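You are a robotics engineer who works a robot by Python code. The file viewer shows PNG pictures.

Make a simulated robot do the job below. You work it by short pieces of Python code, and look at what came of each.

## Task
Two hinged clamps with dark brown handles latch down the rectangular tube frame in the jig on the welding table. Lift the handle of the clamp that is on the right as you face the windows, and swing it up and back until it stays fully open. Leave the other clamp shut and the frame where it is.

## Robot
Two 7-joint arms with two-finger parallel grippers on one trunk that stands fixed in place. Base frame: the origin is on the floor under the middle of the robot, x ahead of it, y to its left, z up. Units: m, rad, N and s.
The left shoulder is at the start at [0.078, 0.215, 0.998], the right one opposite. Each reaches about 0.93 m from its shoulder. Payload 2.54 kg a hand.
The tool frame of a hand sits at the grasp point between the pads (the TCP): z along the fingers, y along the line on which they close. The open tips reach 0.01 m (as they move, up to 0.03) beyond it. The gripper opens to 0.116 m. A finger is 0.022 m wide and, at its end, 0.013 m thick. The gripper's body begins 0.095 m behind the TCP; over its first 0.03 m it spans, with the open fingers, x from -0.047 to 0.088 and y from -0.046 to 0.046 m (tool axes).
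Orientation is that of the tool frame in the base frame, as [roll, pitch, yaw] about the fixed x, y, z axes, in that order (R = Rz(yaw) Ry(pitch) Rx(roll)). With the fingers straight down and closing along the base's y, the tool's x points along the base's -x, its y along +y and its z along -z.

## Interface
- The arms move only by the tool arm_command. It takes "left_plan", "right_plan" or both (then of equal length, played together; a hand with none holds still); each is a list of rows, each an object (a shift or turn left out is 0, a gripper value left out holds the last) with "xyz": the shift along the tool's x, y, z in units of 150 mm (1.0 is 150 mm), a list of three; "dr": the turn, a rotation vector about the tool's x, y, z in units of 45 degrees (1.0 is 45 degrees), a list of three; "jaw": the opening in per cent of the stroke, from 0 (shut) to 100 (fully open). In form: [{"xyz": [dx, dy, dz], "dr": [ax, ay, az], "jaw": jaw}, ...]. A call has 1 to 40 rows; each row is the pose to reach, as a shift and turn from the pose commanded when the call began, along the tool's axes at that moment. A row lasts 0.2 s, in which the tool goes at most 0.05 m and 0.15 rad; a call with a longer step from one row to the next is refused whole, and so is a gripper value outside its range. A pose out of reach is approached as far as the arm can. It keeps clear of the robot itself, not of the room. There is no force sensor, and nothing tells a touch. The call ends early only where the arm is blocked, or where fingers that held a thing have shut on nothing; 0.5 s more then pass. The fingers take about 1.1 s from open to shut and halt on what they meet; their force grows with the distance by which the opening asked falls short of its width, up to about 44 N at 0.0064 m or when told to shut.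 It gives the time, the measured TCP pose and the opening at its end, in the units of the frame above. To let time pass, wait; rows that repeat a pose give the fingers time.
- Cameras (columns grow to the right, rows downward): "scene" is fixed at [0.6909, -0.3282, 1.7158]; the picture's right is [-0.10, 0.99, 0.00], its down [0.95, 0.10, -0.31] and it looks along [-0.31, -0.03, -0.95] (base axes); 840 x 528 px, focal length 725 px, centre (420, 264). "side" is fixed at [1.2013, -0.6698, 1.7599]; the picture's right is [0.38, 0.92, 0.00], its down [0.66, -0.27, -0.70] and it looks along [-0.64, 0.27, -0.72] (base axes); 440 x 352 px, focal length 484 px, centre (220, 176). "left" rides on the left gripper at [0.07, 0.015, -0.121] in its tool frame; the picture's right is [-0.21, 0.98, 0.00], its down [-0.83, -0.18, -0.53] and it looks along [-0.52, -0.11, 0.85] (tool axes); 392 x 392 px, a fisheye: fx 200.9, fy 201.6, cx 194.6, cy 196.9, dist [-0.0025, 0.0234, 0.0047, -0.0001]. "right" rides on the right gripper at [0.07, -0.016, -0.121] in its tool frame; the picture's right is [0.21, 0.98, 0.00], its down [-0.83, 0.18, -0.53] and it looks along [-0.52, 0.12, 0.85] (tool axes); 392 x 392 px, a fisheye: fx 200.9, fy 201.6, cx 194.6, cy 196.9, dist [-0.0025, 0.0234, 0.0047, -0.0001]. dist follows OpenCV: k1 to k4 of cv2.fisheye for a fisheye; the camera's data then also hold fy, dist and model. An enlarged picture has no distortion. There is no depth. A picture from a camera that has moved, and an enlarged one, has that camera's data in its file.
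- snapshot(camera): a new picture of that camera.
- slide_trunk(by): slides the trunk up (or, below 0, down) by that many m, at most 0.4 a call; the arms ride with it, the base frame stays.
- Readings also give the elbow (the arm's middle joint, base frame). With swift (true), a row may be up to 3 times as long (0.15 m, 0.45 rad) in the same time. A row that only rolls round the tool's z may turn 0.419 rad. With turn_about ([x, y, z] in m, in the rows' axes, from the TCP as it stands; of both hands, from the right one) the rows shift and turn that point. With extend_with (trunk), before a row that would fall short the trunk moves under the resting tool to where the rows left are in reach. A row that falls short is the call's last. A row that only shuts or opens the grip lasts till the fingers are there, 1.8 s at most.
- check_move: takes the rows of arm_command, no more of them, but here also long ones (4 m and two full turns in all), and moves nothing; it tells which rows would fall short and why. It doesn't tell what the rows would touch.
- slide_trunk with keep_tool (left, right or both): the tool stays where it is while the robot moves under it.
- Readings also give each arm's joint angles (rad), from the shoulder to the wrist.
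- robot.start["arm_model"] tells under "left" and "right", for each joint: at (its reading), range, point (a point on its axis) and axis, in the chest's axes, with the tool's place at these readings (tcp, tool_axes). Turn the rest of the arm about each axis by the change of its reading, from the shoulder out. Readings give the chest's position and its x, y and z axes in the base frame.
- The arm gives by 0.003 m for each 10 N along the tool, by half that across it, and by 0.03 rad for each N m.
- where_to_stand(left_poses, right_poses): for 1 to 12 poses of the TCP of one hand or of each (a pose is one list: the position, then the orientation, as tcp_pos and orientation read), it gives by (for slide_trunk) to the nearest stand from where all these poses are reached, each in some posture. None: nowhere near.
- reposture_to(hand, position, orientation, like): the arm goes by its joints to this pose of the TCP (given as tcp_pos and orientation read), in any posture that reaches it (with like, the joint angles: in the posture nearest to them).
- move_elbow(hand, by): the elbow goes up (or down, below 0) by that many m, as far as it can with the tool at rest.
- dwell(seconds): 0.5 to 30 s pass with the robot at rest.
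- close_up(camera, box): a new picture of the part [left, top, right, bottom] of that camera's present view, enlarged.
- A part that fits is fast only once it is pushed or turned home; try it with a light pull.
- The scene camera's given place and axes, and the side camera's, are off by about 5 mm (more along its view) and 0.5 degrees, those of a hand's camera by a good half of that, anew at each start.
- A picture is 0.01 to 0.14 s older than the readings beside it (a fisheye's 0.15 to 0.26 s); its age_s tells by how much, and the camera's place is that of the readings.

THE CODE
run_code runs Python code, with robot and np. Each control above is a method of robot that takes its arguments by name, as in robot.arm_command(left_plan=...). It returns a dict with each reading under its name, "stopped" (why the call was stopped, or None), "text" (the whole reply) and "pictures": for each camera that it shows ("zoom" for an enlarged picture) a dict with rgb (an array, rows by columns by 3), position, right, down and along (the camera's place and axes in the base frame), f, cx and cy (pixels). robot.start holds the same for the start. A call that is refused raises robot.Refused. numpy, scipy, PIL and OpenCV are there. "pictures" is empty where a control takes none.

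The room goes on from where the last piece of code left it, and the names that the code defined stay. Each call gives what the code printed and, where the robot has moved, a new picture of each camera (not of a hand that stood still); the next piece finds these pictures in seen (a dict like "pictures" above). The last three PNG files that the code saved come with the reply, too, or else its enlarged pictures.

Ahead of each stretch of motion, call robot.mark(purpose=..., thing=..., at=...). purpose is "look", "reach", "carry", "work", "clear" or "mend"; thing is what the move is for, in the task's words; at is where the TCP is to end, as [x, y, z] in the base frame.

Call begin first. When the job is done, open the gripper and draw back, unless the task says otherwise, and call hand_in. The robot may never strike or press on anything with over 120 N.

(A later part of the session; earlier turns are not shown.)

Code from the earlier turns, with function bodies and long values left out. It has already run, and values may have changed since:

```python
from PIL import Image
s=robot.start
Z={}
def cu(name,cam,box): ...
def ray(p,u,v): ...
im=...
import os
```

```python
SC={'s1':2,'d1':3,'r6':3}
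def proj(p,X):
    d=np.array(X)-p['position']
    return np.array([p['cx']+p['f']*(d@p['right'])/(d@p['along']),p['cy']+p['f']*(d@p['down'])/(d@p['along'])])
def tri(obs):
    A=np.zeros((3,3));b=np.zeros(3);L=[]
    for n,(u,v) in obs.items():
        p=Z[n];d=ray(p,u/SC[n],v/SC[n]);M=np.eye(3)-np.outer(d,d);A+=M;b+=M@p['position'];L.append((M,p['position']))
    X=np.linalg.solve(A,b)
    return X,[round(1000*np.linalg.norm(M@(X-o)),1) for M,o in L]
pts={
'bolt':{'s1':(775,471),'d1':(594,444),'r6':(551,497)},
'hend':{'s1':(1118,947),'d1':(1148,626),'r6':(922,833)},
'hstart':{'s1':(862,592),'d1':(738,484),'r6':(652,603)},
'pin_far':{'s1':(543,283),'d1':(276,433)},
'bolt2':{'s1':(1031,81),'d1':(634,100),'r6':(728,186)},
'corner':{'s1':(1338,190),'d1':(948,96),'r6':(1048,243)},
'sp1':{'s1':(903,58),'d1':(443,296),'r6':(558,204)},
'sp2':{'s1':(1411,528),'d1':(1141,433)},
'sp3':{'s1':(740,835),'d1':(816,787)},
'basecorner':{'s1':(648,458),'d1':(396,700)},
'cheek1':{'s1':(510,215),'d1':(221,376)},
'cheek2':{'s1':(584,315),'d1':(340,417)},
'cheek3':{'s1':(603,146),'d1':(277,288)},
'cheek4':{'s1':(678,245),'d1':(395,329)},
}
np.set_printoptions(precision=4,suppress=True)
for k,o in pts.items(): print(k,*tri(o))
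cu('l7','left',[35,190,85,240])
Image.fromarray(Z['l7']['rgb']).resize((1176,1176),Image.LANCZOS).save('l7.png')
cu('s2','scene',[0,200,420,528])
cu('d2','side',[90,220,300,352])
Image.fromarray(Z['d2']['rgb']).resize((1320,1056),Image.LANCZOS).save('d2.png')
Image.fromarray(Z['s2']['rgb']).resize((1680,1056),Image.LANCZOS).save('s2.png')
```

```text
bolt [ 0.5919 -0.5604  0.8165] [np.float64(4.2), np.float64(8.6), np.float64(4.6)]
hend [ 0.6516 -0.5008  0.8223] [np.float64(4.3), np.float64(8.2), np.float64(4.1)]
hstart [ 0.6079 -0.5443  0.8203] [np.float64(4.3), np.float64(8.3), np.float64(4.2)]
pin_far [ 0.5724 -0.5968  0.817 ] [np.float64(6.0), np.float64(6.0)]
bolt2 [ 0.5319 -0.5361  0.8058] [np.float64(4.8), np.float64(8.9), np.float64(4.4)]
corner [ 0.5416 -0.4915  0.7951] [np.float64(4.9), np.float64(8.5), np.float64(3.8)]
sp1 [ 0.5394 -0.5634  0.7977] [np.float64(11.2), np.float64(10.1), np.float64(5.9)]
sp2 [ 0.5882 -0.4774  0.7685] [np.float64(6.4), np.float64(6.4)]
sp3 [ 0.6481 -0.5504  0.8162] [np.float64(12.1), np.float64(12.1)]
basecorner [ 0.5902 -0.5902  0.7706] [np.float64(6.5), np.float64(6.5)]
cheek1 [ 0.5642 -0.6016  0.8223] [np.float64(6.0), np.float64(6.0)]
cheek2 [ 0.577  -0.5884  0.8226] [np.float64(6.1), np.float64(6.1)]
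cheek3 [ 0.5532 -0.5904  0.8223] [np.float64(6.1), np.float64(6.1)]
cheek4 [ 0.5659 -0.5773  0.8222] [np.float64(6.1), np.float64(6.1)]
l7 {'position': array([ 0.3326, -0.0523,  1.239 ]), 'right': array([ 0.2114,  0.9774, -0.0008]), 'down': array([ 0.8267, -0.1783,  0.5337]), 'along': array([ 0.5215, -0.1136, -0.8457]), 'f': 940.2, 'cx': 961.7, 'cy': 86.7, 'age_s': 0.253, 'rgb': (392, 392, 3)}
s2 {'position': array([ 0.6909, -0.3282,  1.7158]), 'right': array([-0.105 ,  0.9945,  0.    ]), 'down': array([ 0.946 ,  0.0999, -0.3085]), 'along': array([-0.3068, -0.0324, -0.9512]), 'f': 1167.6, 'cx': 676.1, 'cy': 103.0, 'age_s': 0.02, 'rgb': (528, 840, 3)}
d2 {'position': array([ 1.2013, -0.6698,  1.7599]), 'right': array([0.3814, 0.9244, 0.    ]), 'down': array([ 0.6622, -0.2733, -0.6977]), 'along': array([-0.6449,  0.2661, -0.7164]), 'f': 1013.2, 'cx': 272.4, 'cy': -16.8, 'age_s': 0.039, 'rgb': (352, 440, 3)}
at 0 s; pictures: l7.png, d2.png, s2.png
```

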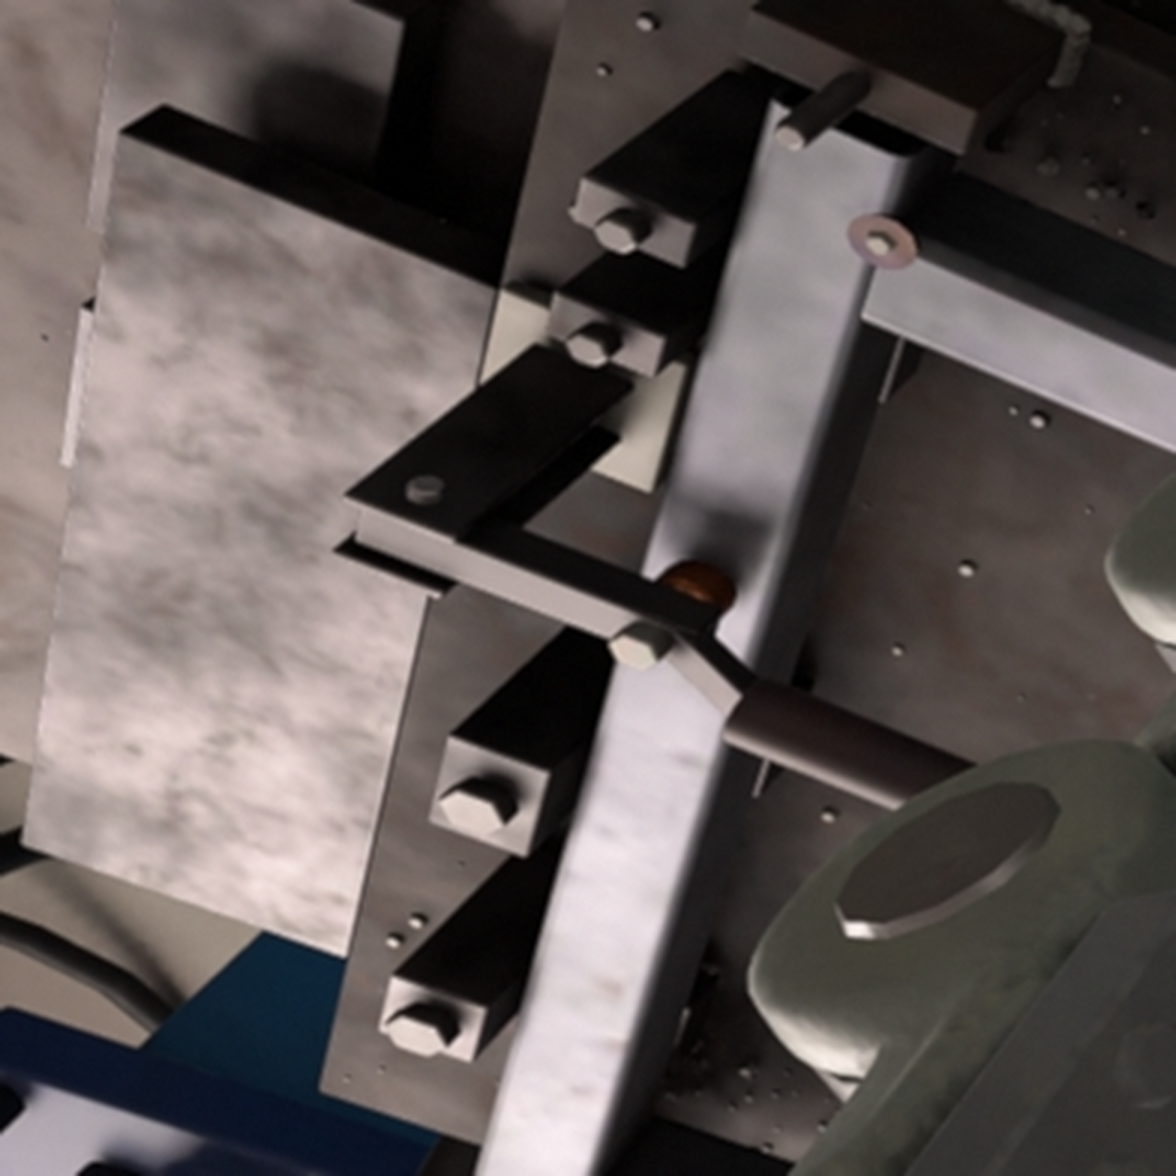

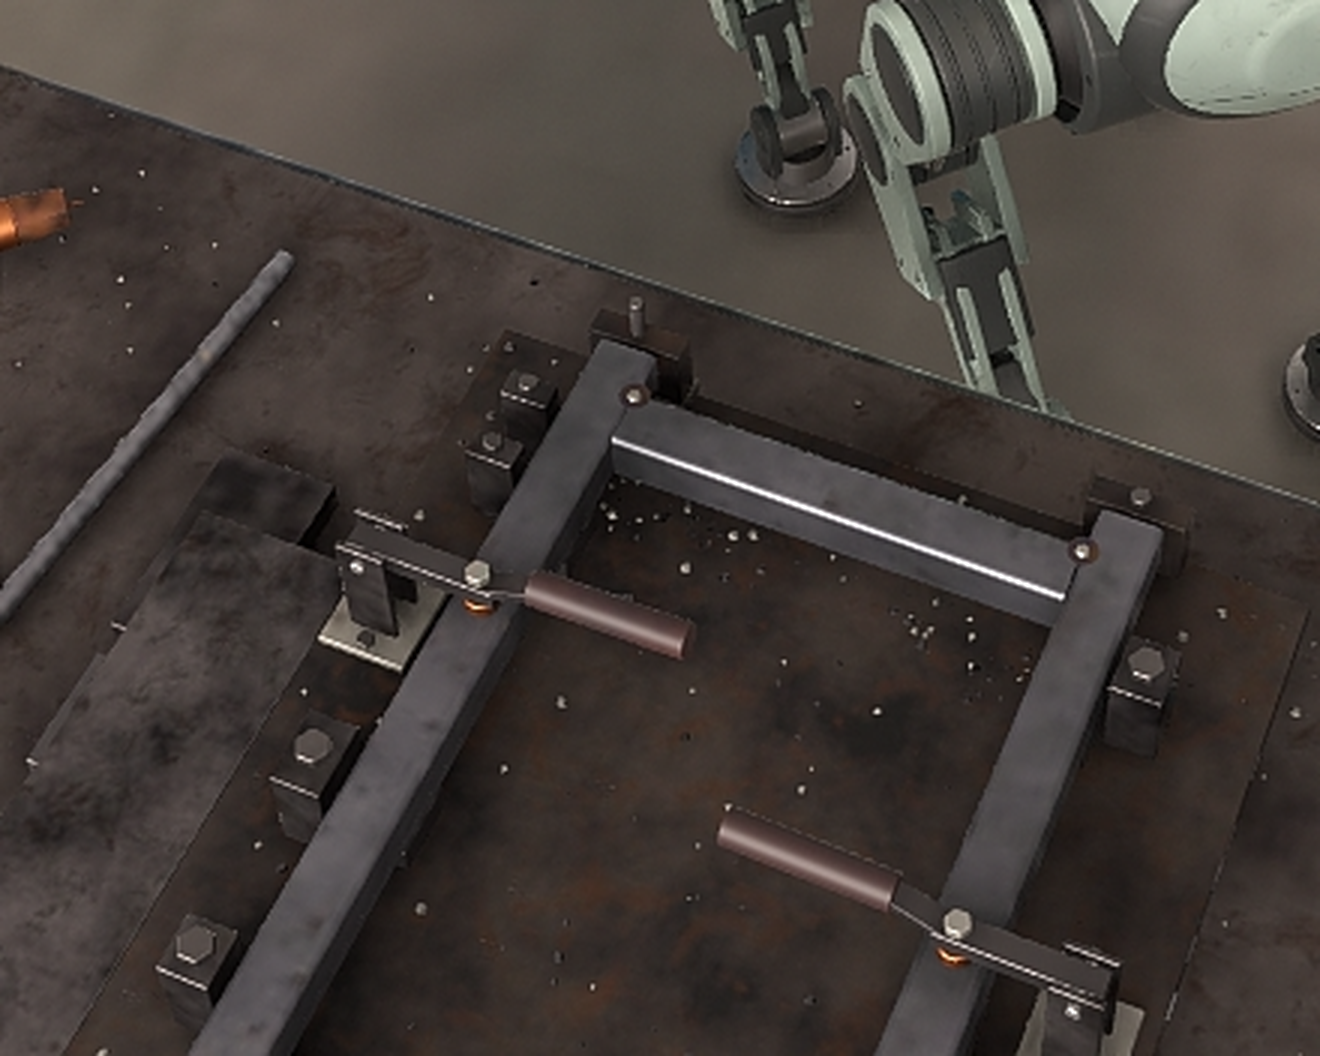

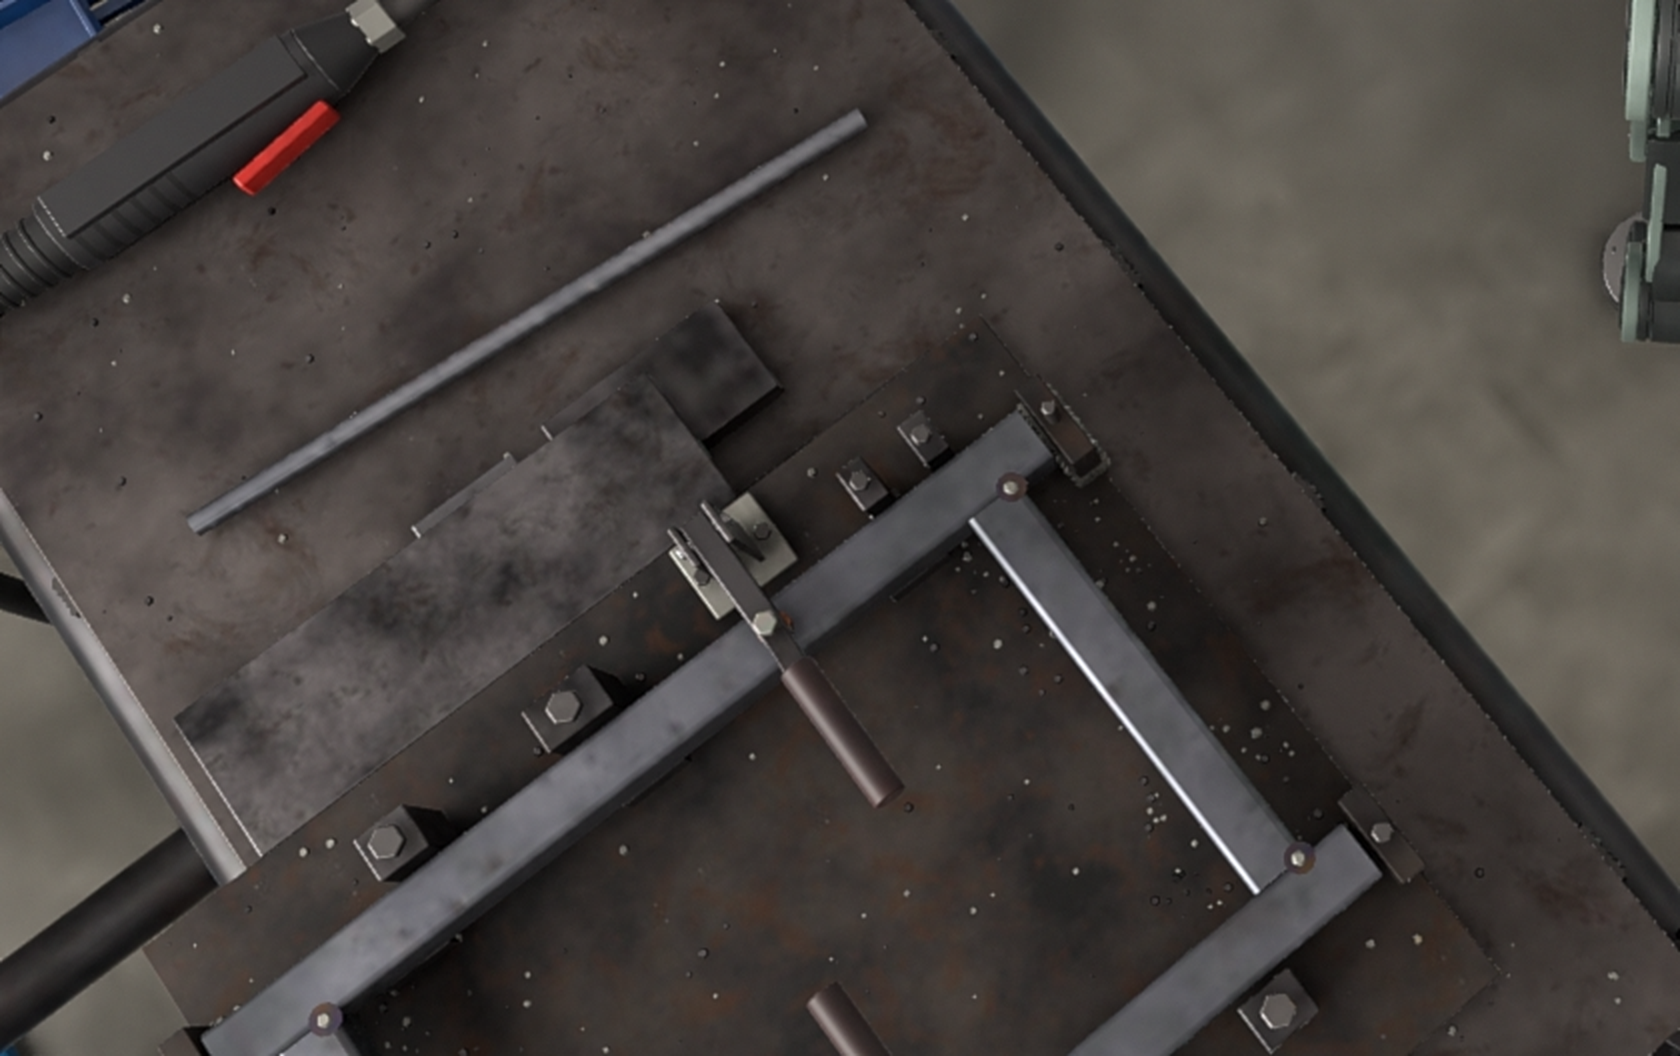

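```python
from scipy.optimize import least_squares
from scipy.spatial.transform import Rotation as Ro
SC.update({'l7':3,'d2':3,'s2':2})
CAM={'s1':'scene','s2':'scene','d1':'side','d2':'side','r6':'right','l7':'left'}
pts={
'bolt':{'s1':(775,471),'d1':(594,444),'r6':(551,498),'l7':(635,648)},
'hend':{'s1':(1118,947),'d1':(1148,626),'r6':(922,833)},
'hstart':{'s1':(862,592),'d1':(738,484),'r6':(652,603),'l7':(743,710)},
'pin_far':{'s1':(543,283),'d1':(276,433)},
'pin_near':{'s1':(674,184),'l7':(424,487)},
'bolt2':{'s1':(1031,81),'d1':(634,100),'r6':(728,186),'l7':(588,346)},
'bolt3':{'s2':(921,433),'d2':(527,381),'r6':(870,98),'l7':(617,233)},
'bolt4':{'s1':(224,699),'d1':(159,899),'l7':(471,808)},
'bolt5':{'s2':(385,842),'d2':(195,942),'l7':(416,1031)},
'tack1':{'s1':(1447,99),'d2':(635,395),'r6':(1137,188),'l7':(880,241)},
'tack2':{'s2':(1298,858),'d2':(1082,550)},
'bolt6':{'s2':(1277,1011),'d2':(1147,661)},
'corner':{'s1':(1338,190),'d1':(948,96),'r6':(1048,243),'l7':(865,316)},
'sp1':{'s1':(903,58),'d1':(443,296),'r6':(558,204)},
'sp2':{'s1':(1411,528),'d1':(1141,433),'r6':(800,416),'l7':(967,569)},
'basecorner':{'s1':(648,458),'d1':(396,700),'l7':(653,491)},
'cheek1':{'s1':(510,215),'d1':(221,376),'l7':(331,553)},
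'cheek2':{'s1':(584,315),'d1':(340,417),'l7':(441,598)},
'rod':{'s2':(862,119),'d2':(287,255)},
}
del pts['sp1']
def fixcam(p,e):
    B=np.array([p['right'],p['down'],p['along']]).T
    B2=B@Ro.from_rotvec(e[3:]).as_matrix()
    q=dict(p);q['position']=p['position']+B@e[:3];q['right'],q['down'],q['along']=B2.T
    return q
names=['scene','side','right','left']
sig={'scene':[.004,.004,.008,.006,.006,.006],'side':[.004,.004,.008,.006,.006,.006],'right':[.002,.002,.003,.004,.004,.004],'left':[.002,.002,.003,.004,.004,.004]}
def BA(pts,show=True):
    keys=list(pts)
    x0=np.concatenate([np.zeros(24)]+[tri(pts[k])[0] for k in keys])
    def res(x,det=False):
        E={n:x[6*i:6*i+6] for i,n in enumerate(names)}
        C={n:fixcam(Z[n],E[CAM[n]]) for n in CAM}
        r=[E[n]/sig[n] for n in names];D={}
        for i,k in enumerate(keys):
            X=x[24+3*i:27+3*i];D[k]=[]
            for n,uv in pts[k].items():
                e=(proj(C[n],X)-np.array(uv)/SC[n]);r.append(e/1.0);D[k].append((n,round(float(np.linalg.norm(e)),1)))
        return (E,D) if det else np.concatenate(r)
    o=least_squares(res,x0,loss='soft_l1',f_scale=2,x_scale=0.003)
    E,D=res(o.x,True);P={k:o.x[24+3*i:27+3*i] for i,k in enumerate(keys)}
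    cov=np.linalg.inv(o.jac.T@o.jac)
    if show:
        for n in E: print(n,E[n])
        for i,k in enumerate(keys): print(k,P[k],np.sqrt(np.diag(cov))[24+3*i:27+3*i],D[k])
    return E,P
E,P=BA(pts)
```

```text
scene [ 0.0002  0.0002  0.0029 -0.003   0.0019  0.0032]
side [-0.0022  0.0011  0.0017 -0.0018 -0.008   0.0007]
right [ 0.0002 -0.0004  0.0006 -0.0006  0.0028 -0.0001]
left [ 0.0004  0.0007 -0.0013 -0.0002 -0.0021 -0.0023]
bolt [ 0.5921 -0.5633  0.8132] [0.0026 0.0027 0.0035] [('s1', 0.5), ('d1', 0.6), ('r6', 0.9), ('l7', 0.6)]
hend [ 0.6516 -0.5036  0.8196] [0.0028 0.0025 0.0034] [('s1', 0.3), ('d1', 0.5), ('r6', 0.9)]
hstart [ 0.608  -0.5472  0.8172] [0.0027 0.0026 0.0034] [('s1', 0.2), ('d1', 0.5), ('r6', 0.3), ('l7', 0.4)]
pin_far [ 0.5685 -0.6027  0.8058] [0.0026 0.0028 0.0037] [('s1', 0.1), ('d1', 0.1)]
pin_near [ 0.5526 -0.5869  0.8054] [0.0026 0.0028 0.0036] [('s1', 0.1), ('l7', 0.2)]
bolt2 [ 0.5319 -0.5392  0.8019] [0.0025 0.0026 0.0036] [('s1', 0.7), ('d1', 0.8), ('r6', 0.0), ('l7', 0.7)]
bolt3 [ 0.5106 -0.5181  0.8016] [0.0024 0.0026 0.0036] [('s2', 0.2), ('d2', 0.5), ('r6', 0.2), ('l7', 0.2)]
bolt4 [ 0.6302 -0.6371  0.8024] [0.0028 0.0029 0.0036] [('s1', 0.1), ('d1', 0.1), ('l7', 0.2)]
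bolt5 [ 0.6865 -0.6932  0.8026] [0.0031 0.0032 0.0037] [('s2', 0.6), ('d2', 0.4), ('l7', 0.3)]
tack1 [ 0.5268 -0.4806  0.7924] [0.0024 0.0024 0.0036] [('s1', 0.6), ('d2', 0.8), ('r6', 0.8), ('l7', 0.8)]
tack2 [ 0.6571 -0.3514  0.7958] [0.0029 0.0024 0.0043] [('s2', 0.1), ('d2', 0.2)]
bolt6 [ 0.7122 -0.3529  0.804 ] [0.003  0.0024 0.0042] [('s2', 0.0), ('d2', 0.0)]
corner [ 0.5415 -0.4945  0.7915] [0.0025 0.0025 0.0036] [('s1', 0.7), ('d1', 1.2), ('r6', 1.7), ('l7', 0.8)]
sp2 [ 0.5882 -0.4836  0.78  ] [0.0026 0.0026 0.0038] [('s1', 16.6), ('d1', 21.3), ('r6', 106.3), ('l7', 51.3)]
basecorner [ 0.5866 -0.5962  0.7594] [0.0027 0.0029 0.0038] [('s1', 0.8), ('d1', 0.8), ('l7', 0.4)]
cheek1 [ 0.5601 -0.6077  0.8112] [0.0026 0.0028 0.0036] [('s1', 0.4), ('d1', 0.3), ('l7', 1.1)]
cheek2 [ 0.5733 -0.5942  0.8117] [0.0026 0.0028 0.0036] [('s1', 0.5), ('d1', 0.1), ('l7', 1.0)]
rod [ 0.3584 -0.5812  0.7324] [0.003  0.0031 0.0055] [('s2', 0.3), ('d2', 0.5)]
at 0 s; pictures: none, as the robot has not moved
```

```python
pts['sp2']={'s1':(1411,528),'d1':(1141,433)}
E,P=BA(pts)
H=(P['pin_far']+P['pin_near'])/2
u=P['hend']-H;u[2]=0;u/=np.linalg.norm(u)
zz=np.array([0,0,1.]);w=np.cross(u,zz)   # opening axis; points away from robot
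print(H,u,w)
for k in P: print(k,np.array([(P[k]-H)@u,(P[k]-H)@w,(P[k]-H)[2]]))
print('dia',np.hypot(1157-1079,916-977)/2/3191.5*((P['hend']-Z['s1']['position'])@Z['s1']['along']))
cu('g1','scene',[300,0,500,130])
cu('g2','side',[140,0,240,120])
cu('g3','scene',[640,40,840,230])
```

```text
scene [ 0.0007 -0.0009 -0.0012 -0.0018  0.0036  0.0017]
side [-0.0017  0.0006 -0.0024 -0.0004 -0.0069  0.0028]
right [ 0.0009 -0.0001  0.002   0.0002  0.0021 -0.0005]
left [-0.0006  0.0005 -0.001  -0.0002 -0.0015 -0.0015]
bolt [ 0.591  -0.562   0.8138] [0.0026 0.0027 0.0034] [('s1', 0.6), ('d1', 0.4), ('r6', 0.7), ('l7', 0.2)]
hend [ 0.6506 -0.5023  0.8196] [0.0027 0.0025 0.0034] [('s1', 0.2), ('d1', 0.2), ('r6', 0.2)]
hstart [ 0.6068 -0.546   0.8176] [0.0026 0.0026 0.0034] [('s1', 0.3), ('d1', 0.5), ('r6', 0.2), ('l7', 0.5)]
pin_far [ 0.5673 -0.6016  0.8064] [0.0026 0.0028 0.0036] [('s1', 0.0), ('d1', 0.1)]
pin_near [ 0.5513 -0.5856  0.8062] [0.0025 0.0028 0.0036] [('s1', 0.0), ('l7', 0.0)]
bolt2 [ 0.5307 -0.5378  0.8029] [0.0025 0.0026 0.0035] [('s1', 0.5), ('d1', 0.6), ('r6', 0.1), ('l7', 0.4)]
bolt3 [ 0.5094 -0.5167  0.8027] [0.0024 0.0025 0.0036] [('s2', 0.4), ('d2', 0.2), ('r6', 0.4), ('l7', 0.4)]
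bolt4 [ 0.6292 -0.6362  0.8028] [0.0028 0.0029 0.0036] [('s1', 0.4), ('d1', 0.3), ('l7', 0.4)]
bolt5 [ 0.6856 -0.6926  0.8027] [0.0031 0.0032 0.0037] [('s2', 0.4), ('d2', 0.4), ('l7', 0.2)]
tack1 [ 0.5254 -0.4791  0.7936] [0.0024 0.0024 0.0036] [('s1', 0.3), ('d2', 0.5), ('r6', 0.1), ('l7', 0.4)]
tack2 [ 0.6559 -0.3492  0.7949] [0.0028 0.0024 0.0043] [('s2', 0.0), ('d2', 0.0)]
bolt6 [ 0.7113 -0.3507  0.803 ] [0.003  0.0024 0.0042] [('s2', 0.1), ('d2', 0.1)]
corner [ 0.5402 -0.493   0.7924] [0.0025 0.0025 0.0036] [('s1', 0.3), ('d1', 0.6), ('r6', 0.9), ('l7', 0.2)]
sp2 [ 0.5836 -0.4808  0.7578] [0.0026 0.0025 0.0039] [('s1', 0.1), ('d1', 0.1)]
basecorner [ 0.5854 -0.5949  0.76  ] [0.0027 0.0028 0.0038] [('s1', 0.7), ('d1', 0.8), ('l7', 0.5)]
cheek1 [ 0.5589 -0.6065  0.8118] [0.0026 0.0028 0.0035] [('s1', 0.3), ('d1', 0.3), ('l7', 0.8)]
cheek2 [ 0.5722 -0.5931  0.8123] [0.0026 0.0028 0.0035] [('s1', 0.6), ('d1', 0.1), ('l7', 1.0)]
rod [ 0.3566 -0.5797  0.7338] [0.003  0.003  0.0054] [('s2', 0.2), ('d2', 0.2)]
[ 0.5593 -0.5936  0.8063] [0.7069 0.7073 0.    ] [ 0.7073 -0.7069  0.    ]
bolt [0.0447 0.     0.0075]
hend [0.1291 0.     0.0133]
hstart [ 0.0673 -0.0001  0.0114]
pin_far [0.     0.0113 0.0001]
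pin_near [-0.     -0.0113 -0.0001]
bolt2 [ 0.0192 -0.0598 -0.0034]
bolt3 [ 0.0191 -0.0897 -0.0036]
bolt4 [ 0.0193  0.0795 -0.0035]
bolt5 [ 0.0192  0.1592 -0.0036]
tack1 [ 0.057  -0.105  -0.0126]
tack2 [ 0.2411 -0.1045 -0.0114]
bolt6 [ 0.2792 -0.0642 -0.0033]
corner [ 0.0576 -0.0846 -0.0139]
sp2 [ 0.0969 -0.0626 -0.0485]
basecorner [ 0.0175  0.0194 -0.0463]
cheek1 [-0.0094  0.0088  0.0056]
cheek2 [0.0095 0.0087 0.006 ]
rod [-0.1335 -0.1532 -0.0725]
dia 0.013504009801131806
g1 {'position': array([ 0.6909, -0.3282,  1.7158]), 'right': array([-0.105 ,  0.9945,  0.    ]), 'down': array([ 0.946 ,  0.0999, -0.3085]), 'along': array([-0.3068, -0.0324, -0.9512]), 'f': 2946.0, 'cx': 501.2, 'cy': 1072.2, 'age_s': 0.02, 'rgb': (528, 840, 3)}
g2 {'position': array([ 1.2013, -0.6698,  1.7599]), 'right': array([0.3814, 0.9244, 0.    ]), 'down': array([ 0.6622, -0.2733, -0.6977]), 'along': array([-0.6449,  0.2661, -0.7164]), 'f': 1418.4, 'cx': 308.0, 'cy': 516.3, 'age_s': 0.039, 'rgb': (352, 440, 3)}
g3 {'position': array([ 0.6909, -0.3282,  1.7158]), 'right': array([-0.105 ,  0.9945,  0.    ]), 'down': array([ 0.946 ,  0.0999, -0.3085]), 'along': array([-0.3068, -0.0324, -0.9512]), 'f': 2015.7, 'cx': -327.2, 'cy': 622.5, 'age_s': 0.02, 'rgb': (528, 840, 3)}
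at 0 s; pictures: g1.png, g2.png, g3.png
```

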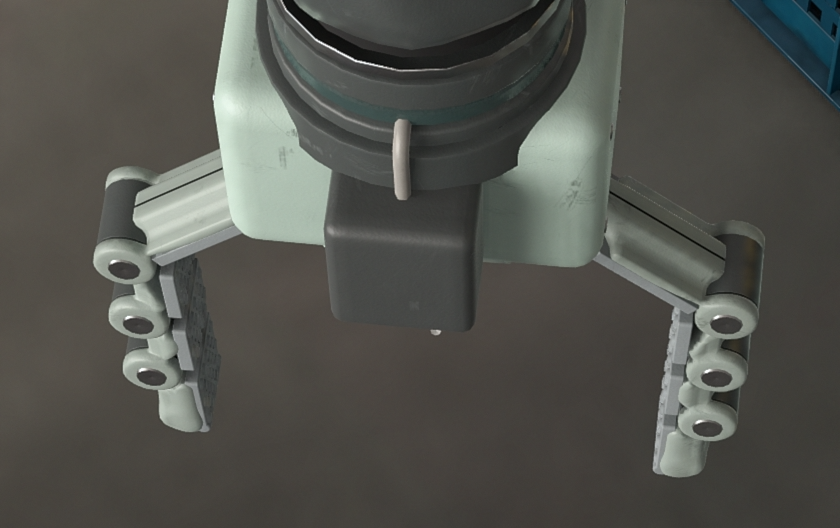

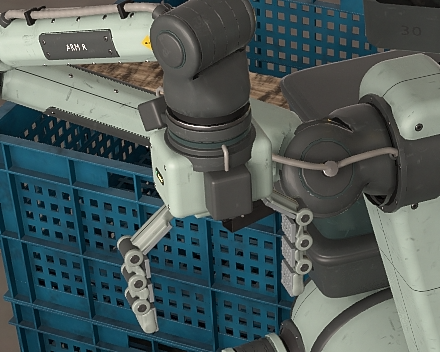

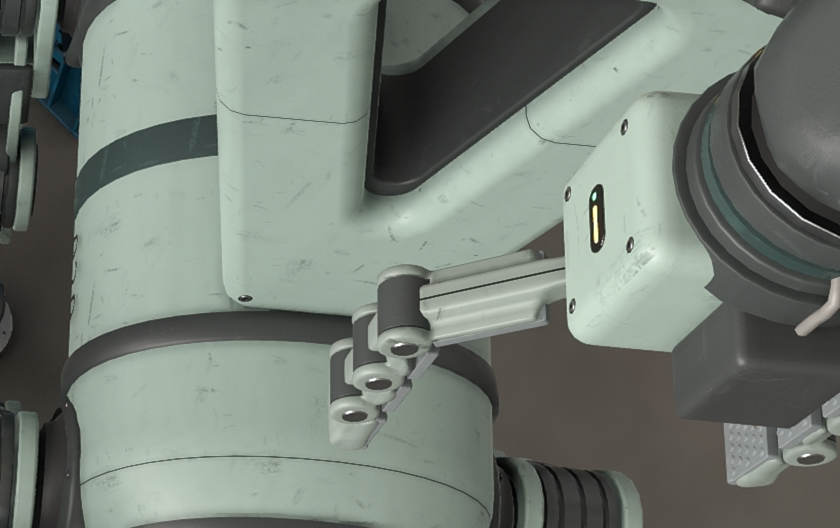

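```python
def rot(ax,deg): return Ro.from_rotvec(np.array(ax)*np.radians(deg)).as_matrix()
R0=np.array([-u,np.cross(-zz,-u),-zz]).T
def grasp_pose(th,tilt=35,lean=10,ru=0.108,back=0.008,Hh=None):
    Hh=H if Hh is None else Hh
    R=rot(u,-lean)@rot(w,-tilt)@R0
    p=ru*u+0.0126*zz-back*R[:,2]
    Q=rot(w,th)
    return Hh+Q@p,Q@R
pg,Rg=grasp_pose(0);print(pg,-Rg[:,2]@u,-Rg[:,2]@w,-Rg[2,2])
cmd=[np.array(s['right_tcp_pos']),Ro.from_euler('xyz',s['right_orientation']).as_matrix()]
def rows(poses,jaws=None):
    out=[]
    for i,(p,R) in enumerate(poses):
        r={'xyz':(cmd[1].T@(p-cmd[0])/0.15).tolist(),'dr':(Ro.from_matrix(cmd[1].T@R).as_rotvec()/(np.pi/4)).tolist()}
        if jaws is not None and jaws[i] is not None: r['jaw']=float(jaws[i])
        out.append(r)
    return out
def slerp(Ra,Rb,t): return Ra@Ro.from_rotvec(t*Ro.from_matrix(Ra.T@Rb).as_rotvec()).as_matrix()
ppre=pg-0.07*Rg[:,2]
def approach(n):
    a=cmd[0];d=ppre;b=a+np.array([0.15,-0.02,0.0]);c=d+np.array([-0.03,0.02,0.10])
    L=[]
    for i in range(1,n+1):
        t=i/n;t=t*t*(3-2*t)
        L.append(((1-t)**3*a+3*(1-t)**2*t*b+3*(1-t)*t*t*c+t**3*d,slerp(cmd[1],Rg,t)))
    return L
A=approach(16)
print([round(np.linalg.norm(A[i+1][0]-A[i][0]),3) for i in range(15)])
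L=A+[(pg,Rg)]+[grasp_pose(t) for t in range(8,136,8)]
r=robot.check_move(right_plan=rows(L));print(r['text'])
```

```text
[ 0.6381 -0.5132  0.8253] 0.5735764363510459 -0.1422442597229241 0.8067072841115989
[np.float64(0.015), np.float64(0.023), np.float64(0.031), np.float64(0.037), np.float64(0.041), np.float64(0.044), np.float64(0.044), np.float64(0.042), np.float64(0.038), np.float64(0.033), np.float64(0.028), np.float64(0.022), np.float64(0.016), np.float64(0.01), np.float64(0.004)]
right hand would fall short: row 12, 13, 14, 15, 16, 17 (row 12: joint 1, 2 at its end (1 is at the shoulder); short by 0.005 m and 0.017 rad; another posture of the arm reaches the last pose; with extend_with the robot looks for a place from which the rows are in reach)
at 0 s; pictures: scene, side
```

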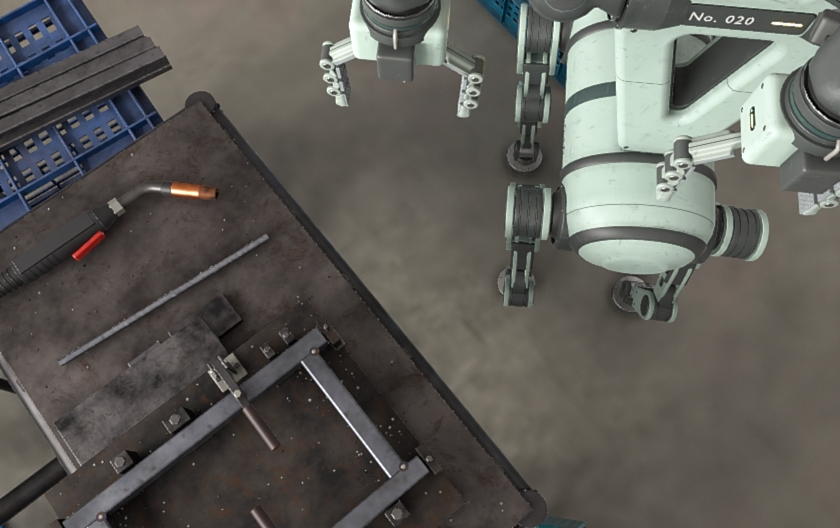

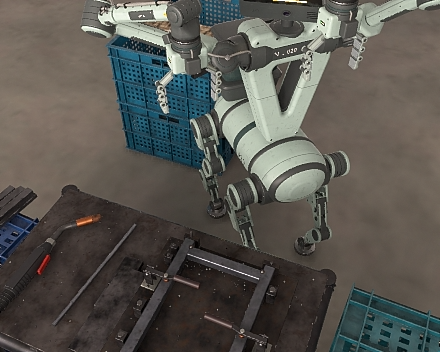

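```python
M=s['arm_model']['right'];q0=np.array(M['at']);rg=np.array(M['range']);PT=np.array(M['point']);AX=np.array(M['axis']);AX/=np.linalg.norm(AX,axis=1)[:,None]
chest=np.array(s['chest position'])
def fk(q,full=False):
    R=np.eye(3);t=np.zeros(3);J=[]
    for i in range(7):
        J.append(R@PT[i]+t+chest)
        Q=Ro.from_rotvec(AX[i]*(q[i]-q0[i])).as_matrix()
        t=R@(PT[i]-Q@PT[i])+t;R=R@Q
    p=R@np.array(M['tcp'])+t+chest;Rt=R@np.array(M['tool_axes']).T
    return (p,Rt,J) if full else (p,Rt)
def ik(p,R,qs,wt=0.003):
    def f(q):
        a,B=fk(q);return np.concatenate([a-p,0.3*Ro.from_matrix(R.T@B).as_rotvec(),wt*(q-qs)])
    o=least_squares(f,np.clip(qs,rg[:,0]+.051,rg[:,1]-.051),bounds=(rg[:,0]+.05,rg[:,1]-.05))
    return o.x,np.linalg.norm(o.fun[:6])
np.set_printoptions(precision=3,suppress=True,linewidth=160)
for seed in [[1.5,.8,-1.5,.7,1.5,-1.2,0],[1.8,.7,-2.2,.7,2.3,-1.2,0],[1.3,.6,-.6,.7,2.3,-1.2,0],[1.3,.7,.6,.7,2.3,-1.2,0],[1.5,.7,1.5,.7,1.3,-1.2,0],[1.8,.7,2.2,.7,1,-1.2,0]]:
    q,e=ik(ppre,Rg,np.array(seed));print('pre',q,round(e,4),fk(q,True)[2][3])
    for th in [0,30,60,90,120]:
        q,e=ik(*grasp_pose(th),q);print('   ',th,q,round(e,4),fk(q,True)[2][3])
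for tilt,lean in [(25,10),(25,20),(30,20),(30,30),(20,10),(15,15)]:
    pg,Rg=grasp_pose(0,tilt,lean);ppre=pg-0.07*Rg[:,2]
    L=approach(16)+[(pg,Rg)]+[grasp_pose(t,tilt,lean) for t in range(8,126,8)]
    print(tilt,lean,robot.check_move(right_plan=rows(L))['text'])
```

```text
pre [ 1.765  0.488 -1.856  0.575  1.277 -1.95  -0.781] 0.0001 [ 0.391 -0.362  1.053]
    0 [ 1.706  0.631 -1.861  0.746  1.277 -1.876 -0.705] 0.0 [ 0.37  -0.406  1.031]
    30 [ 1.829  0.997 -1.656  1.078  1.46  -1.729 -0.641] 0.0 [ 0.278 -0.498  1.048]
    60 [ 1.834  1.337 -1.525  1.223  1.763 -1.491 -0.746] 0.0 [ 0.175 -0.551  1.024]
    90 [ 1.794  1.6   -1.61   1.199  2.328 -1.237 -1.094] 0.0 [ 0.087 -0.565  0.998]
    120 [ 2.634  1.806 -2.516  1.042  2.812 -1.287 -1.469] 0.0051 [ 0.058 -0.558  0.928]
pre [ 1.918  0.39  -2.516  0.575  1.869 -1.775 -0.782] 0.0001 [ 0.392 -0.337  1.093]
    0 [ 1.906  0.511 -2.515  0.745  1.821 -1.664 -0.7  ] 0.0 [ 0.377 -0.376  1.084]
    30 [ 2.206  0.888 -2.388  1.078  1.88  -1.477 -0.666] 0.0 [ 0.273 -0.478  1.123]
    60 [ 2.374  1.289 -2.259  1.223  1.977 -1.349 -0.79 ] 0.0 [ 0.165 -0.547  1.069]
    90 [ 2.438  1.608 -2.221  1.199  2.29  -1.254 -1.078] 0.0 [ 0.089 -0.565  0.991]
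    120 [ 2.635  1.806 -2.516  1.042  2.812 -1.287 -1.469] 0.0051 [ 0.058 -0.558  0.928]
pre [ 1.757  0.49  -1.826  0.575  1.25  -1.957 -0.784] 0.0001 [ 0.391 -0.363  1.051]
    0 [ 1.695  0.633 -1.83   0.746  1.252 -1.885 -0.708] 0.0 [ 0.37  -0.407  1.028]
    30 [ 1.809  0.998 -1.622  1.078  1.442 -1.74  -0.642] 0.0 [ 0.279 -0.498  1.045]
    60 [ 1.808  1.336 -1.491  1.223  1.755 -1.497 -0.745] 0.0 [ 0.175 -0.551  1.022]
    90 [ 1.763  1.6   -1.581  1.199  2.329 -1.236 -1.095] 0.0 [ 0.087 -0.565  0.999]
    120 [ 2.634  1.806 -2.516  1.042  2.812 -1.287 -1.469] 0.0051 [ 0.058 -0.558  0.928]
pre [ 1.913 -0.024  2.516  0.701  2.812 -1.464 -0.971] 0.0991 [ 0.413 -0.218  1.099]
    0 [ 1.947 -0.031  2.516  0.982  2.812 -1.175 -0.897] 0.0935 [ 0.409 -0.216  1.111]
    30 [ 2.51   0.116  2.516  1.655  2.812 -0.504 -0.957] 0.1707 [ 0.295 -0.267  1.267]
    60 [ 2.917  0.586  2.516  1.753  2.812 -0.424 -1.151] 0.1669 [ 0.157 -0.418  1.271]
    90 [ 2.917  0.706  2.516  1.833  2.812 -0.094 -0.983] 0.2422 [ 0.151 -0.451  1.246]
    120 [2.917 1.291 2.516 1.055 0.749 1.393 1.139] 0.0066 [ 0.112 -0.555  1.076]
pre [ 1.913 -0.024  2.516  0.701  2.812 -1.464 -0.971] 0.0991 [ 0.413 -0.218  1.099]
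    0 [ 1.947 -0.031  2.516  0.982  2.812 -1.175 -0.897] 0.0935 [ 0.409 -0.216  1.111]
    30 [ 2.51   0.116  2.516  1.655  2.812 -0.504 -0.957] 0.1707 [ 0.295 -0.267  1.267]
    60 [ 2.917  0.586  2.516  1.753  2.812 -0.424 -1.151] 0.1669 [ 0.157 -0.418  1.271]
    90 [ 2.917  0.706  2.516  1.833  2.812 -0.094 -0.983] 0.2422 [ 0.151 -0.451  1.246]
    120 [2.917 1.291 2.516 1.055 0.749 1.393 1.139] 0.0066 [ 0.112 -0.555  1.076]
pre [ 1.913 -0.024  2.516  0.701  2.812 -1.464 -0.971] 0.0991 [ 0.413 -0.218  1.099]
    0 [ 1.947 -0.031  2.516  0.982  2.812 -1.175 -0.897] 0.0935 [ 0.409 -0.216  1.111]
    30 [ 2.51   0.116  2.516  1.655  2.812 -0.504 -0.957] 0.1707 [ 0.295 -0.267  1.267]
    60 [ 2.917  0.586  2.516  1.753  2.812 -0.424 -1.151] 0.1669 [ 0.157 -0.418  1.271]
    90 [ 2.917  0.706  2.516  1.833  2.812 -0.094 -0.983] 0.2422 [ 0.151 -0.451  1.246]
    120 [2.917 1.291 2.516 1.055 0.749 1.393 1.139] 0.0066 [ 0.112 -0.555  1.076]
25 10 every row is in reach
25 20 every row is in reach
30 20 every row is in reach
30 30 every row is in reach
20 10 every row is in reach
15 15 every row is in reach
at 0 s; pictures: scene, side
```

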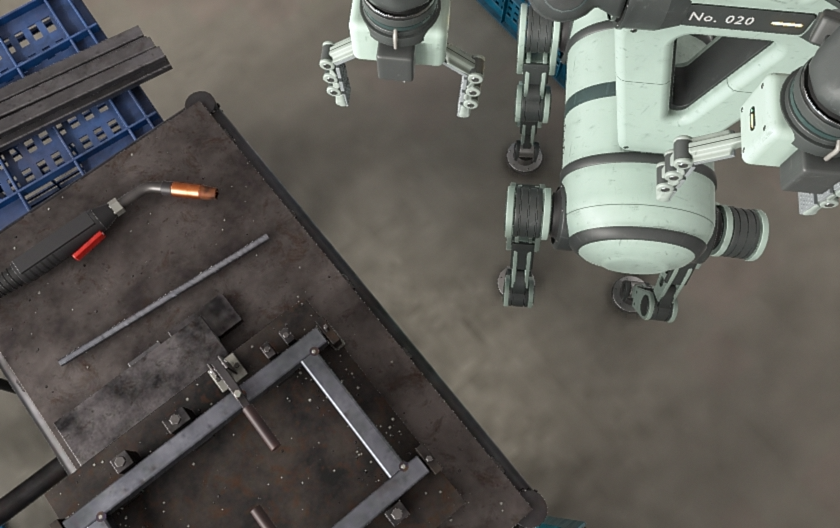

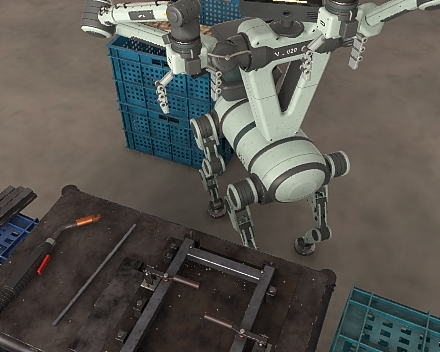

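```python
for tilt,lean in [(25,15),(30,20),(20,15)]:
    pg,Rg=grasp_pose(0,tilt,lean);ppre=pg-0.06*Rg[:,2]
    L=approach(16)+[(pg,Rg)]+[grasp_pose(t,tilt,lean) for t in range(8,126,8)]
    q=q0.copy();print(tilt,lean)
    for i,(p,R) in enumerate(L):
        q,e=ik(p,R,q)
        if i%3==0: print('  ',i,q,round(e,4),fk(q,True)[2][3])
pg,Rg=grasp_pose(0,30,15);ppre=pg-0.06*Rg[:,2]
qt,e=ik(ppre,Rg,np.array([1.8,.5,-2.0,.7,1.5,-1.7,-.7]));print(qt,e)
for t in np.linspace(0,1,11):
    p,R,J=fk(q0+(qt-q0)*t,True);print(p,R[:,2],J[3])
```

```text
25 15
   0 [ 0.511  2.069  0.121  2.047  2.305 -1.905  0.492] 0.0 [ 0.012 -0.521  1.154]
   3 [ 0.165  2.176  0.26   1.893  2.245 -1.81   0.297] 0.0 [ 0.064 -0.5    1.201]
   6 [-0.287  2.355  0.383  1.581  2.164 -1.701 -0.024] 0.0 [ 0.167 -0.458  1.234]
   9 [-0.673  2.516  0.446  1.225  2.083 -1.621 -0.348] 0.0 [ 0.272 -0.413  1.211]
   12 [-0.975  2.516  0.688  1.022  1.824 -1.645 -0.511] 0.0 [ 0.327 -0.41   1.148]
   15 [-1.062  2.516  0.749  0.994  1.733 -1.629 -0.559] 0.0 [ 0.34  -0.409  1.126]
   18 [-0.956  2.28   0.728  1.172  1.771 -1.409 -0.542] 0.0 [ 0.281 -0.472  1.122]
   21 [-0.79   1.959  0.816  1.315  1.827 -1.285 -0.609] 0.0 [ 0.191 -0.533  1.09 ]
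   24 [-0.701  1.651  0.907  1.363  1.969 -1.188 -0.772] 0.0 [ 0.115 -0.563  1.022]
   27 [-0.633  1.411  0.895  1.315  2.277 -1.113 -1.043] 0.0 [ 0.064 -0.563  0.957]
   30 [-0.406  1.215  0.695  1.172  2.622 -1.169 -1.333] 0.0 [ 0.048 -0.548  0.89 ]
30 20
   0 [ 0.51   2.07   0.121  2.047  2.305 -1.905  0.492] 0.0 [ 0.012 -0.521  1.155]
   3 [ 0.156  2.189  0.263  1.897  2.242 -1.809  0.306] 0.0 [ 0.065 -0.497  1.204]
   6 [-0.299  2.383  0.382  1.594  2.149 -1.701  0.01 ] 0.0 [ 0.172 -0.45   1.239]
   9 [-0.707  2.516  0.511  1.253  1.986 -1.663 -0.259] 0.0 [ 0.279 -0.412  1.205]
   12 [-1.028  2.516  0.784  1.062  1.674 -1.709 -0.406] 0.0 [ 0.335 -0.409  1.136]
   15 [-1.102  2.516  0.821  1.055  1.586 -1.684 -0.441] 0.0029 [ 0.345 -0.408  1.117]
   18 [-0.949  2.327  0.683  1.21   1.702 -1.417 -0.424] 0.0 [ 0.289 -0.461  1.129]
   21 [-0.757  2.001  0.76   1.365  1.735 -1.289 -0.468] 0.0 [ 0.197 -0.527  1.102]
   24 [-0.634  1.666  0.853  1.43   1.826 -1.197 -0.604] 0.0 [ 0.117 -0.562  1.028]
   27 [-0.55   1.385  0.89   1.4    2.055 -1.119 -0.834] 0.0 [ 0.063 -0.562  0.948]
   30 [-0.365  1.148  0.798  1.276  2.34  -1.14  -1.099] 0.0 [ 0.044 -0.54   0.87 ]
20 15
   0 [ 0.513  2.068  0.12   2.047  2.305 -1.905  0.492] 0.0 [ 0.012 -0.521  1.154]
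   3 [ 0.178  2.166  0.256  1.898  2.241 -1.807  0.298] 0.0 [ 0.061 -0.502  1.197]
   6 [-0.259  2.329  0.379  1.6    2.157 -1.684 -0.026] 0.0 [ 0.159 -0.464  1.23 ]
   9 [-0.628  2.473  0.442  1.271  2.081 -1.582 -0.348] 0.0 [ 0.257 -0.425  1.213]
   12 [-0.869  2.515  0.53   1.095  1.955 -1.519 -0.529] 0.0 [ 0.31  -0.412  1.171]
   15 [-0.943  2.515  0.563  1.075  1.89  -1.486 -0.572] 0.0 [ 0.322 -0.412  1.153]
   18 [-0.858  2.272  0.584  1.222  1.878 -1.286 -0.571] 0.0 [ 0.266 -0.475  1.137]
   21 [-0.666  1.94   0.654  1.346  1.919 -1.179 -0.657] 0.0 [ 0.175 -0.537  1.095]
   24 [-0.545  1.607  0.747  1.379  2.026 -1.129 -0.827] 0.0 [ 0.104 -0.564  1.012]
   27 [-0.441  1.341  0.76   1.317  2.275 -1.112 -1.077] 0.0 [ 0.063 -0.559  0.931]
   30 [-0.23   1.106  0.676  1.165  2.517 -1.209 -1.306] 0.0 [ 0.06  -0.533  0.851]
[ 1.9    0.634 -2.057  0.9    1.453 -1.818 -0.575] 2.9939661642843205e-05
[ 0.292 -0.383  1.041] [ 0.     0.001 -1.   ] [ 0.009 -0.523  1.149]
[ 0.322 -0.422  1.016] [ 0.035  0.157 -0.987] [ 0.02  -0.545  1.1  ]
[ 0.357 -0.45   0.978] [ 0.041  0.278 -0.96 ] [ 0.044 -0.559  1.055]
[ 0.395 -0.464  0.931] [ 0.015  0.359 -0.933] [ 0.079 -0.565  1.017]
[ 0.436 -0.463  0.883] [-0.037  0.393 -0.919] [ 0.122 -0.563  0.99 ]
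[ 0.476 -0.452  0.839] [-0.106  0.374 -0.921] [ 0.17  -0.553  0.975]
[ 0.513 -0.44   0.805] [-0.177  0.295 -0.939] [ 0.219 -0.535  0.974]
[ 0.548 -0.433  0.785] [-0.231  0.156 -0.96 ] [ 0.265 -0.511  0.986]
[ 0.583 -0.438  0.785] [-0.254 -0.037 -0.967] [ 0.306 -0.481  1.009]
[ 0.617 -0.456  0.813] [-0.239 -0.269 -0.933] [ 0.337 -0.447  1.042]
[ 0.649 -0.482  0.876] [-0.195 -0.512 -0.837] [ 0.357 -0.408  1.083]
at 0 s; pictures: none, as the robot has not moved
```

```python
TILT,LEAN=25,15
pg,Rg=grasp_pose(0,TILT,LEAN);ppre=pg-0.055*Rg[:,2]
def go(poses,jaws=None,**k):
    global last
    last=robot.arm_command(right_plan=rows(poses,jaws),**k)
    print(last['text'])
    if last['stopped'] is None: cmd[0],cmd[1]=poses[-1]
    pm=np.array(last['right_tcp_pos']);Rm=Ro.from_euler('xyz',last['right_orientation']).as_matrix()
    print('err mm',1000*(pm-poses[-1][0]),'rot',Ro.from_matrix(poses[-1][1].T@Rm).as_rotvec())
    return last
A=approach(16)
robot.mark(purpose='reach',thing='handle of the right clamp',at=ppre.tolist())
go(A,list(np.linspace(97,45,16)))
```

```text
time_s: 3.6
left_tcp_pos: [0.4028, -0.0689, 1.1194]
left_orientation: [-3.139, -0.001, -3.141]
left_finger_gap: 0.1159
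left_joint angles: [2.281, 0.136, -1.403, 1.377, -0.89, 1.908, -1.714]
left_elbow: [0.3387, 0.2428, 1.2278]
right_tcp_pos: [0.6446, -0.488, 0.8742]
right_orientation: [-2.852, -0.417, -2.479]
right_finger_gap: 0.052
right_joint angles: [-1.026, 2.552, 0.623, 0.998, 1.831, -1.562, -0.565]
right_elbow: [0.3387, -0.4009, 1.1416]
right joints allow a turn about the tool's z of: [3.491, -2.443]
trunk travel left (down, up): [-0.235, 0.054]
chest position: [0.0478, -0.0001, 0.9973]
chest axes: [[1.0, 0.0, -0.0001], [0.0, 1.0, 0.0], [0.0001, 0.0, 1.0]]
err mm [ 0.544 -0.063  0.174] rot [ 0.001 -0.003  0.004]
at 4 s; pictures: scene, right, side
```

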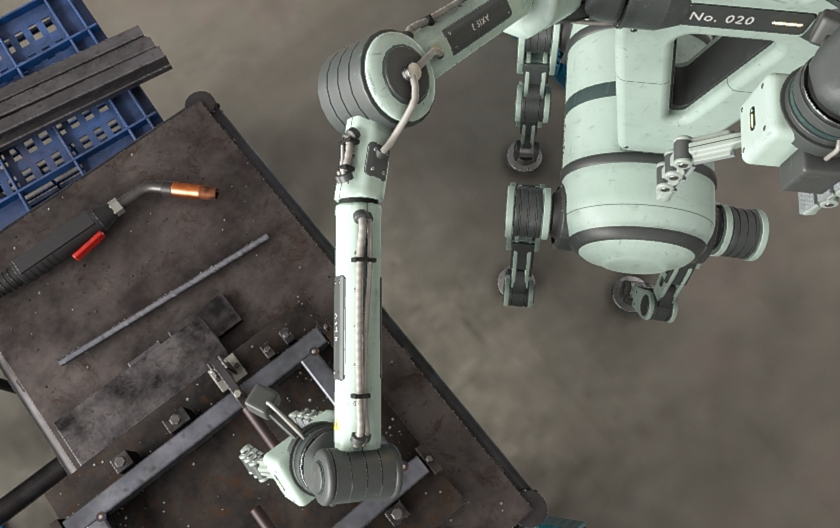

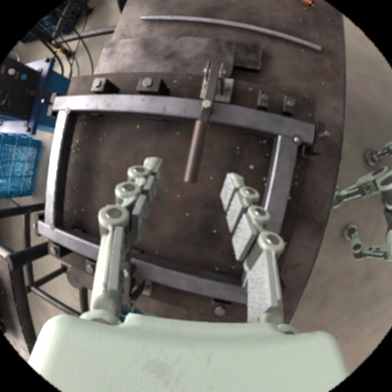

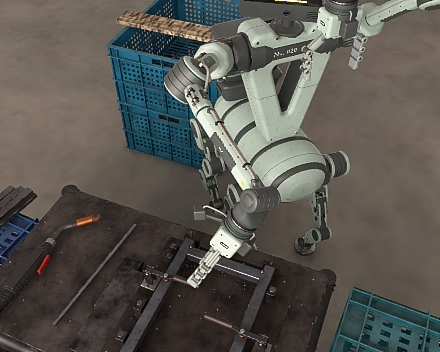

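```python
from PIL import ImageDraw
p=cu('r7','right',[130,55,280,205]);SC['r7']=3;CAM['r7']='right'
im=Image.fromarray(p['rgb']).resize((1176,1176),Image.LANCZOS);d=ImageDraw.Draw(im)
c=fixcam(p,E['right'])
for k in P:
    x,y=3*proj(c,P[k]);d.ellipse([x-2,y-2,x+2,y+2],fill='lime');print(k,round(x),round(y))
im.save('r7.png')
```

```text
r7 {'position': array([ 0.62 , -0.481,  1.013]), 'right': array([-0.82 ,  0.547, -0.167]), 'down': array([0.541, 0.837, 0.085]), 'along': array([ 0.186, -0.021, -0.982]), 'f': 412.9, 'cx': 165.6, 'cy': 374.1, 'age_s': 0.175, 'rgb': (392, 392, 3)}
bolt 570 472
hend 458 1014
hstart 538 614
pin_far 562 187
pin_near 705 202
bolt2 993 382
bolt3 1199 407
bolt4 148 281
bolt5 -266 231
tack1 1216 696
tack2 940 1763
bolt6 665 1923
corner 1079 681
sp2 860 915
basecorner 531 433
cheek1 586 98
cheek2 562 229
rod 1633 -238
at 4 s; pictures: r7.png
```

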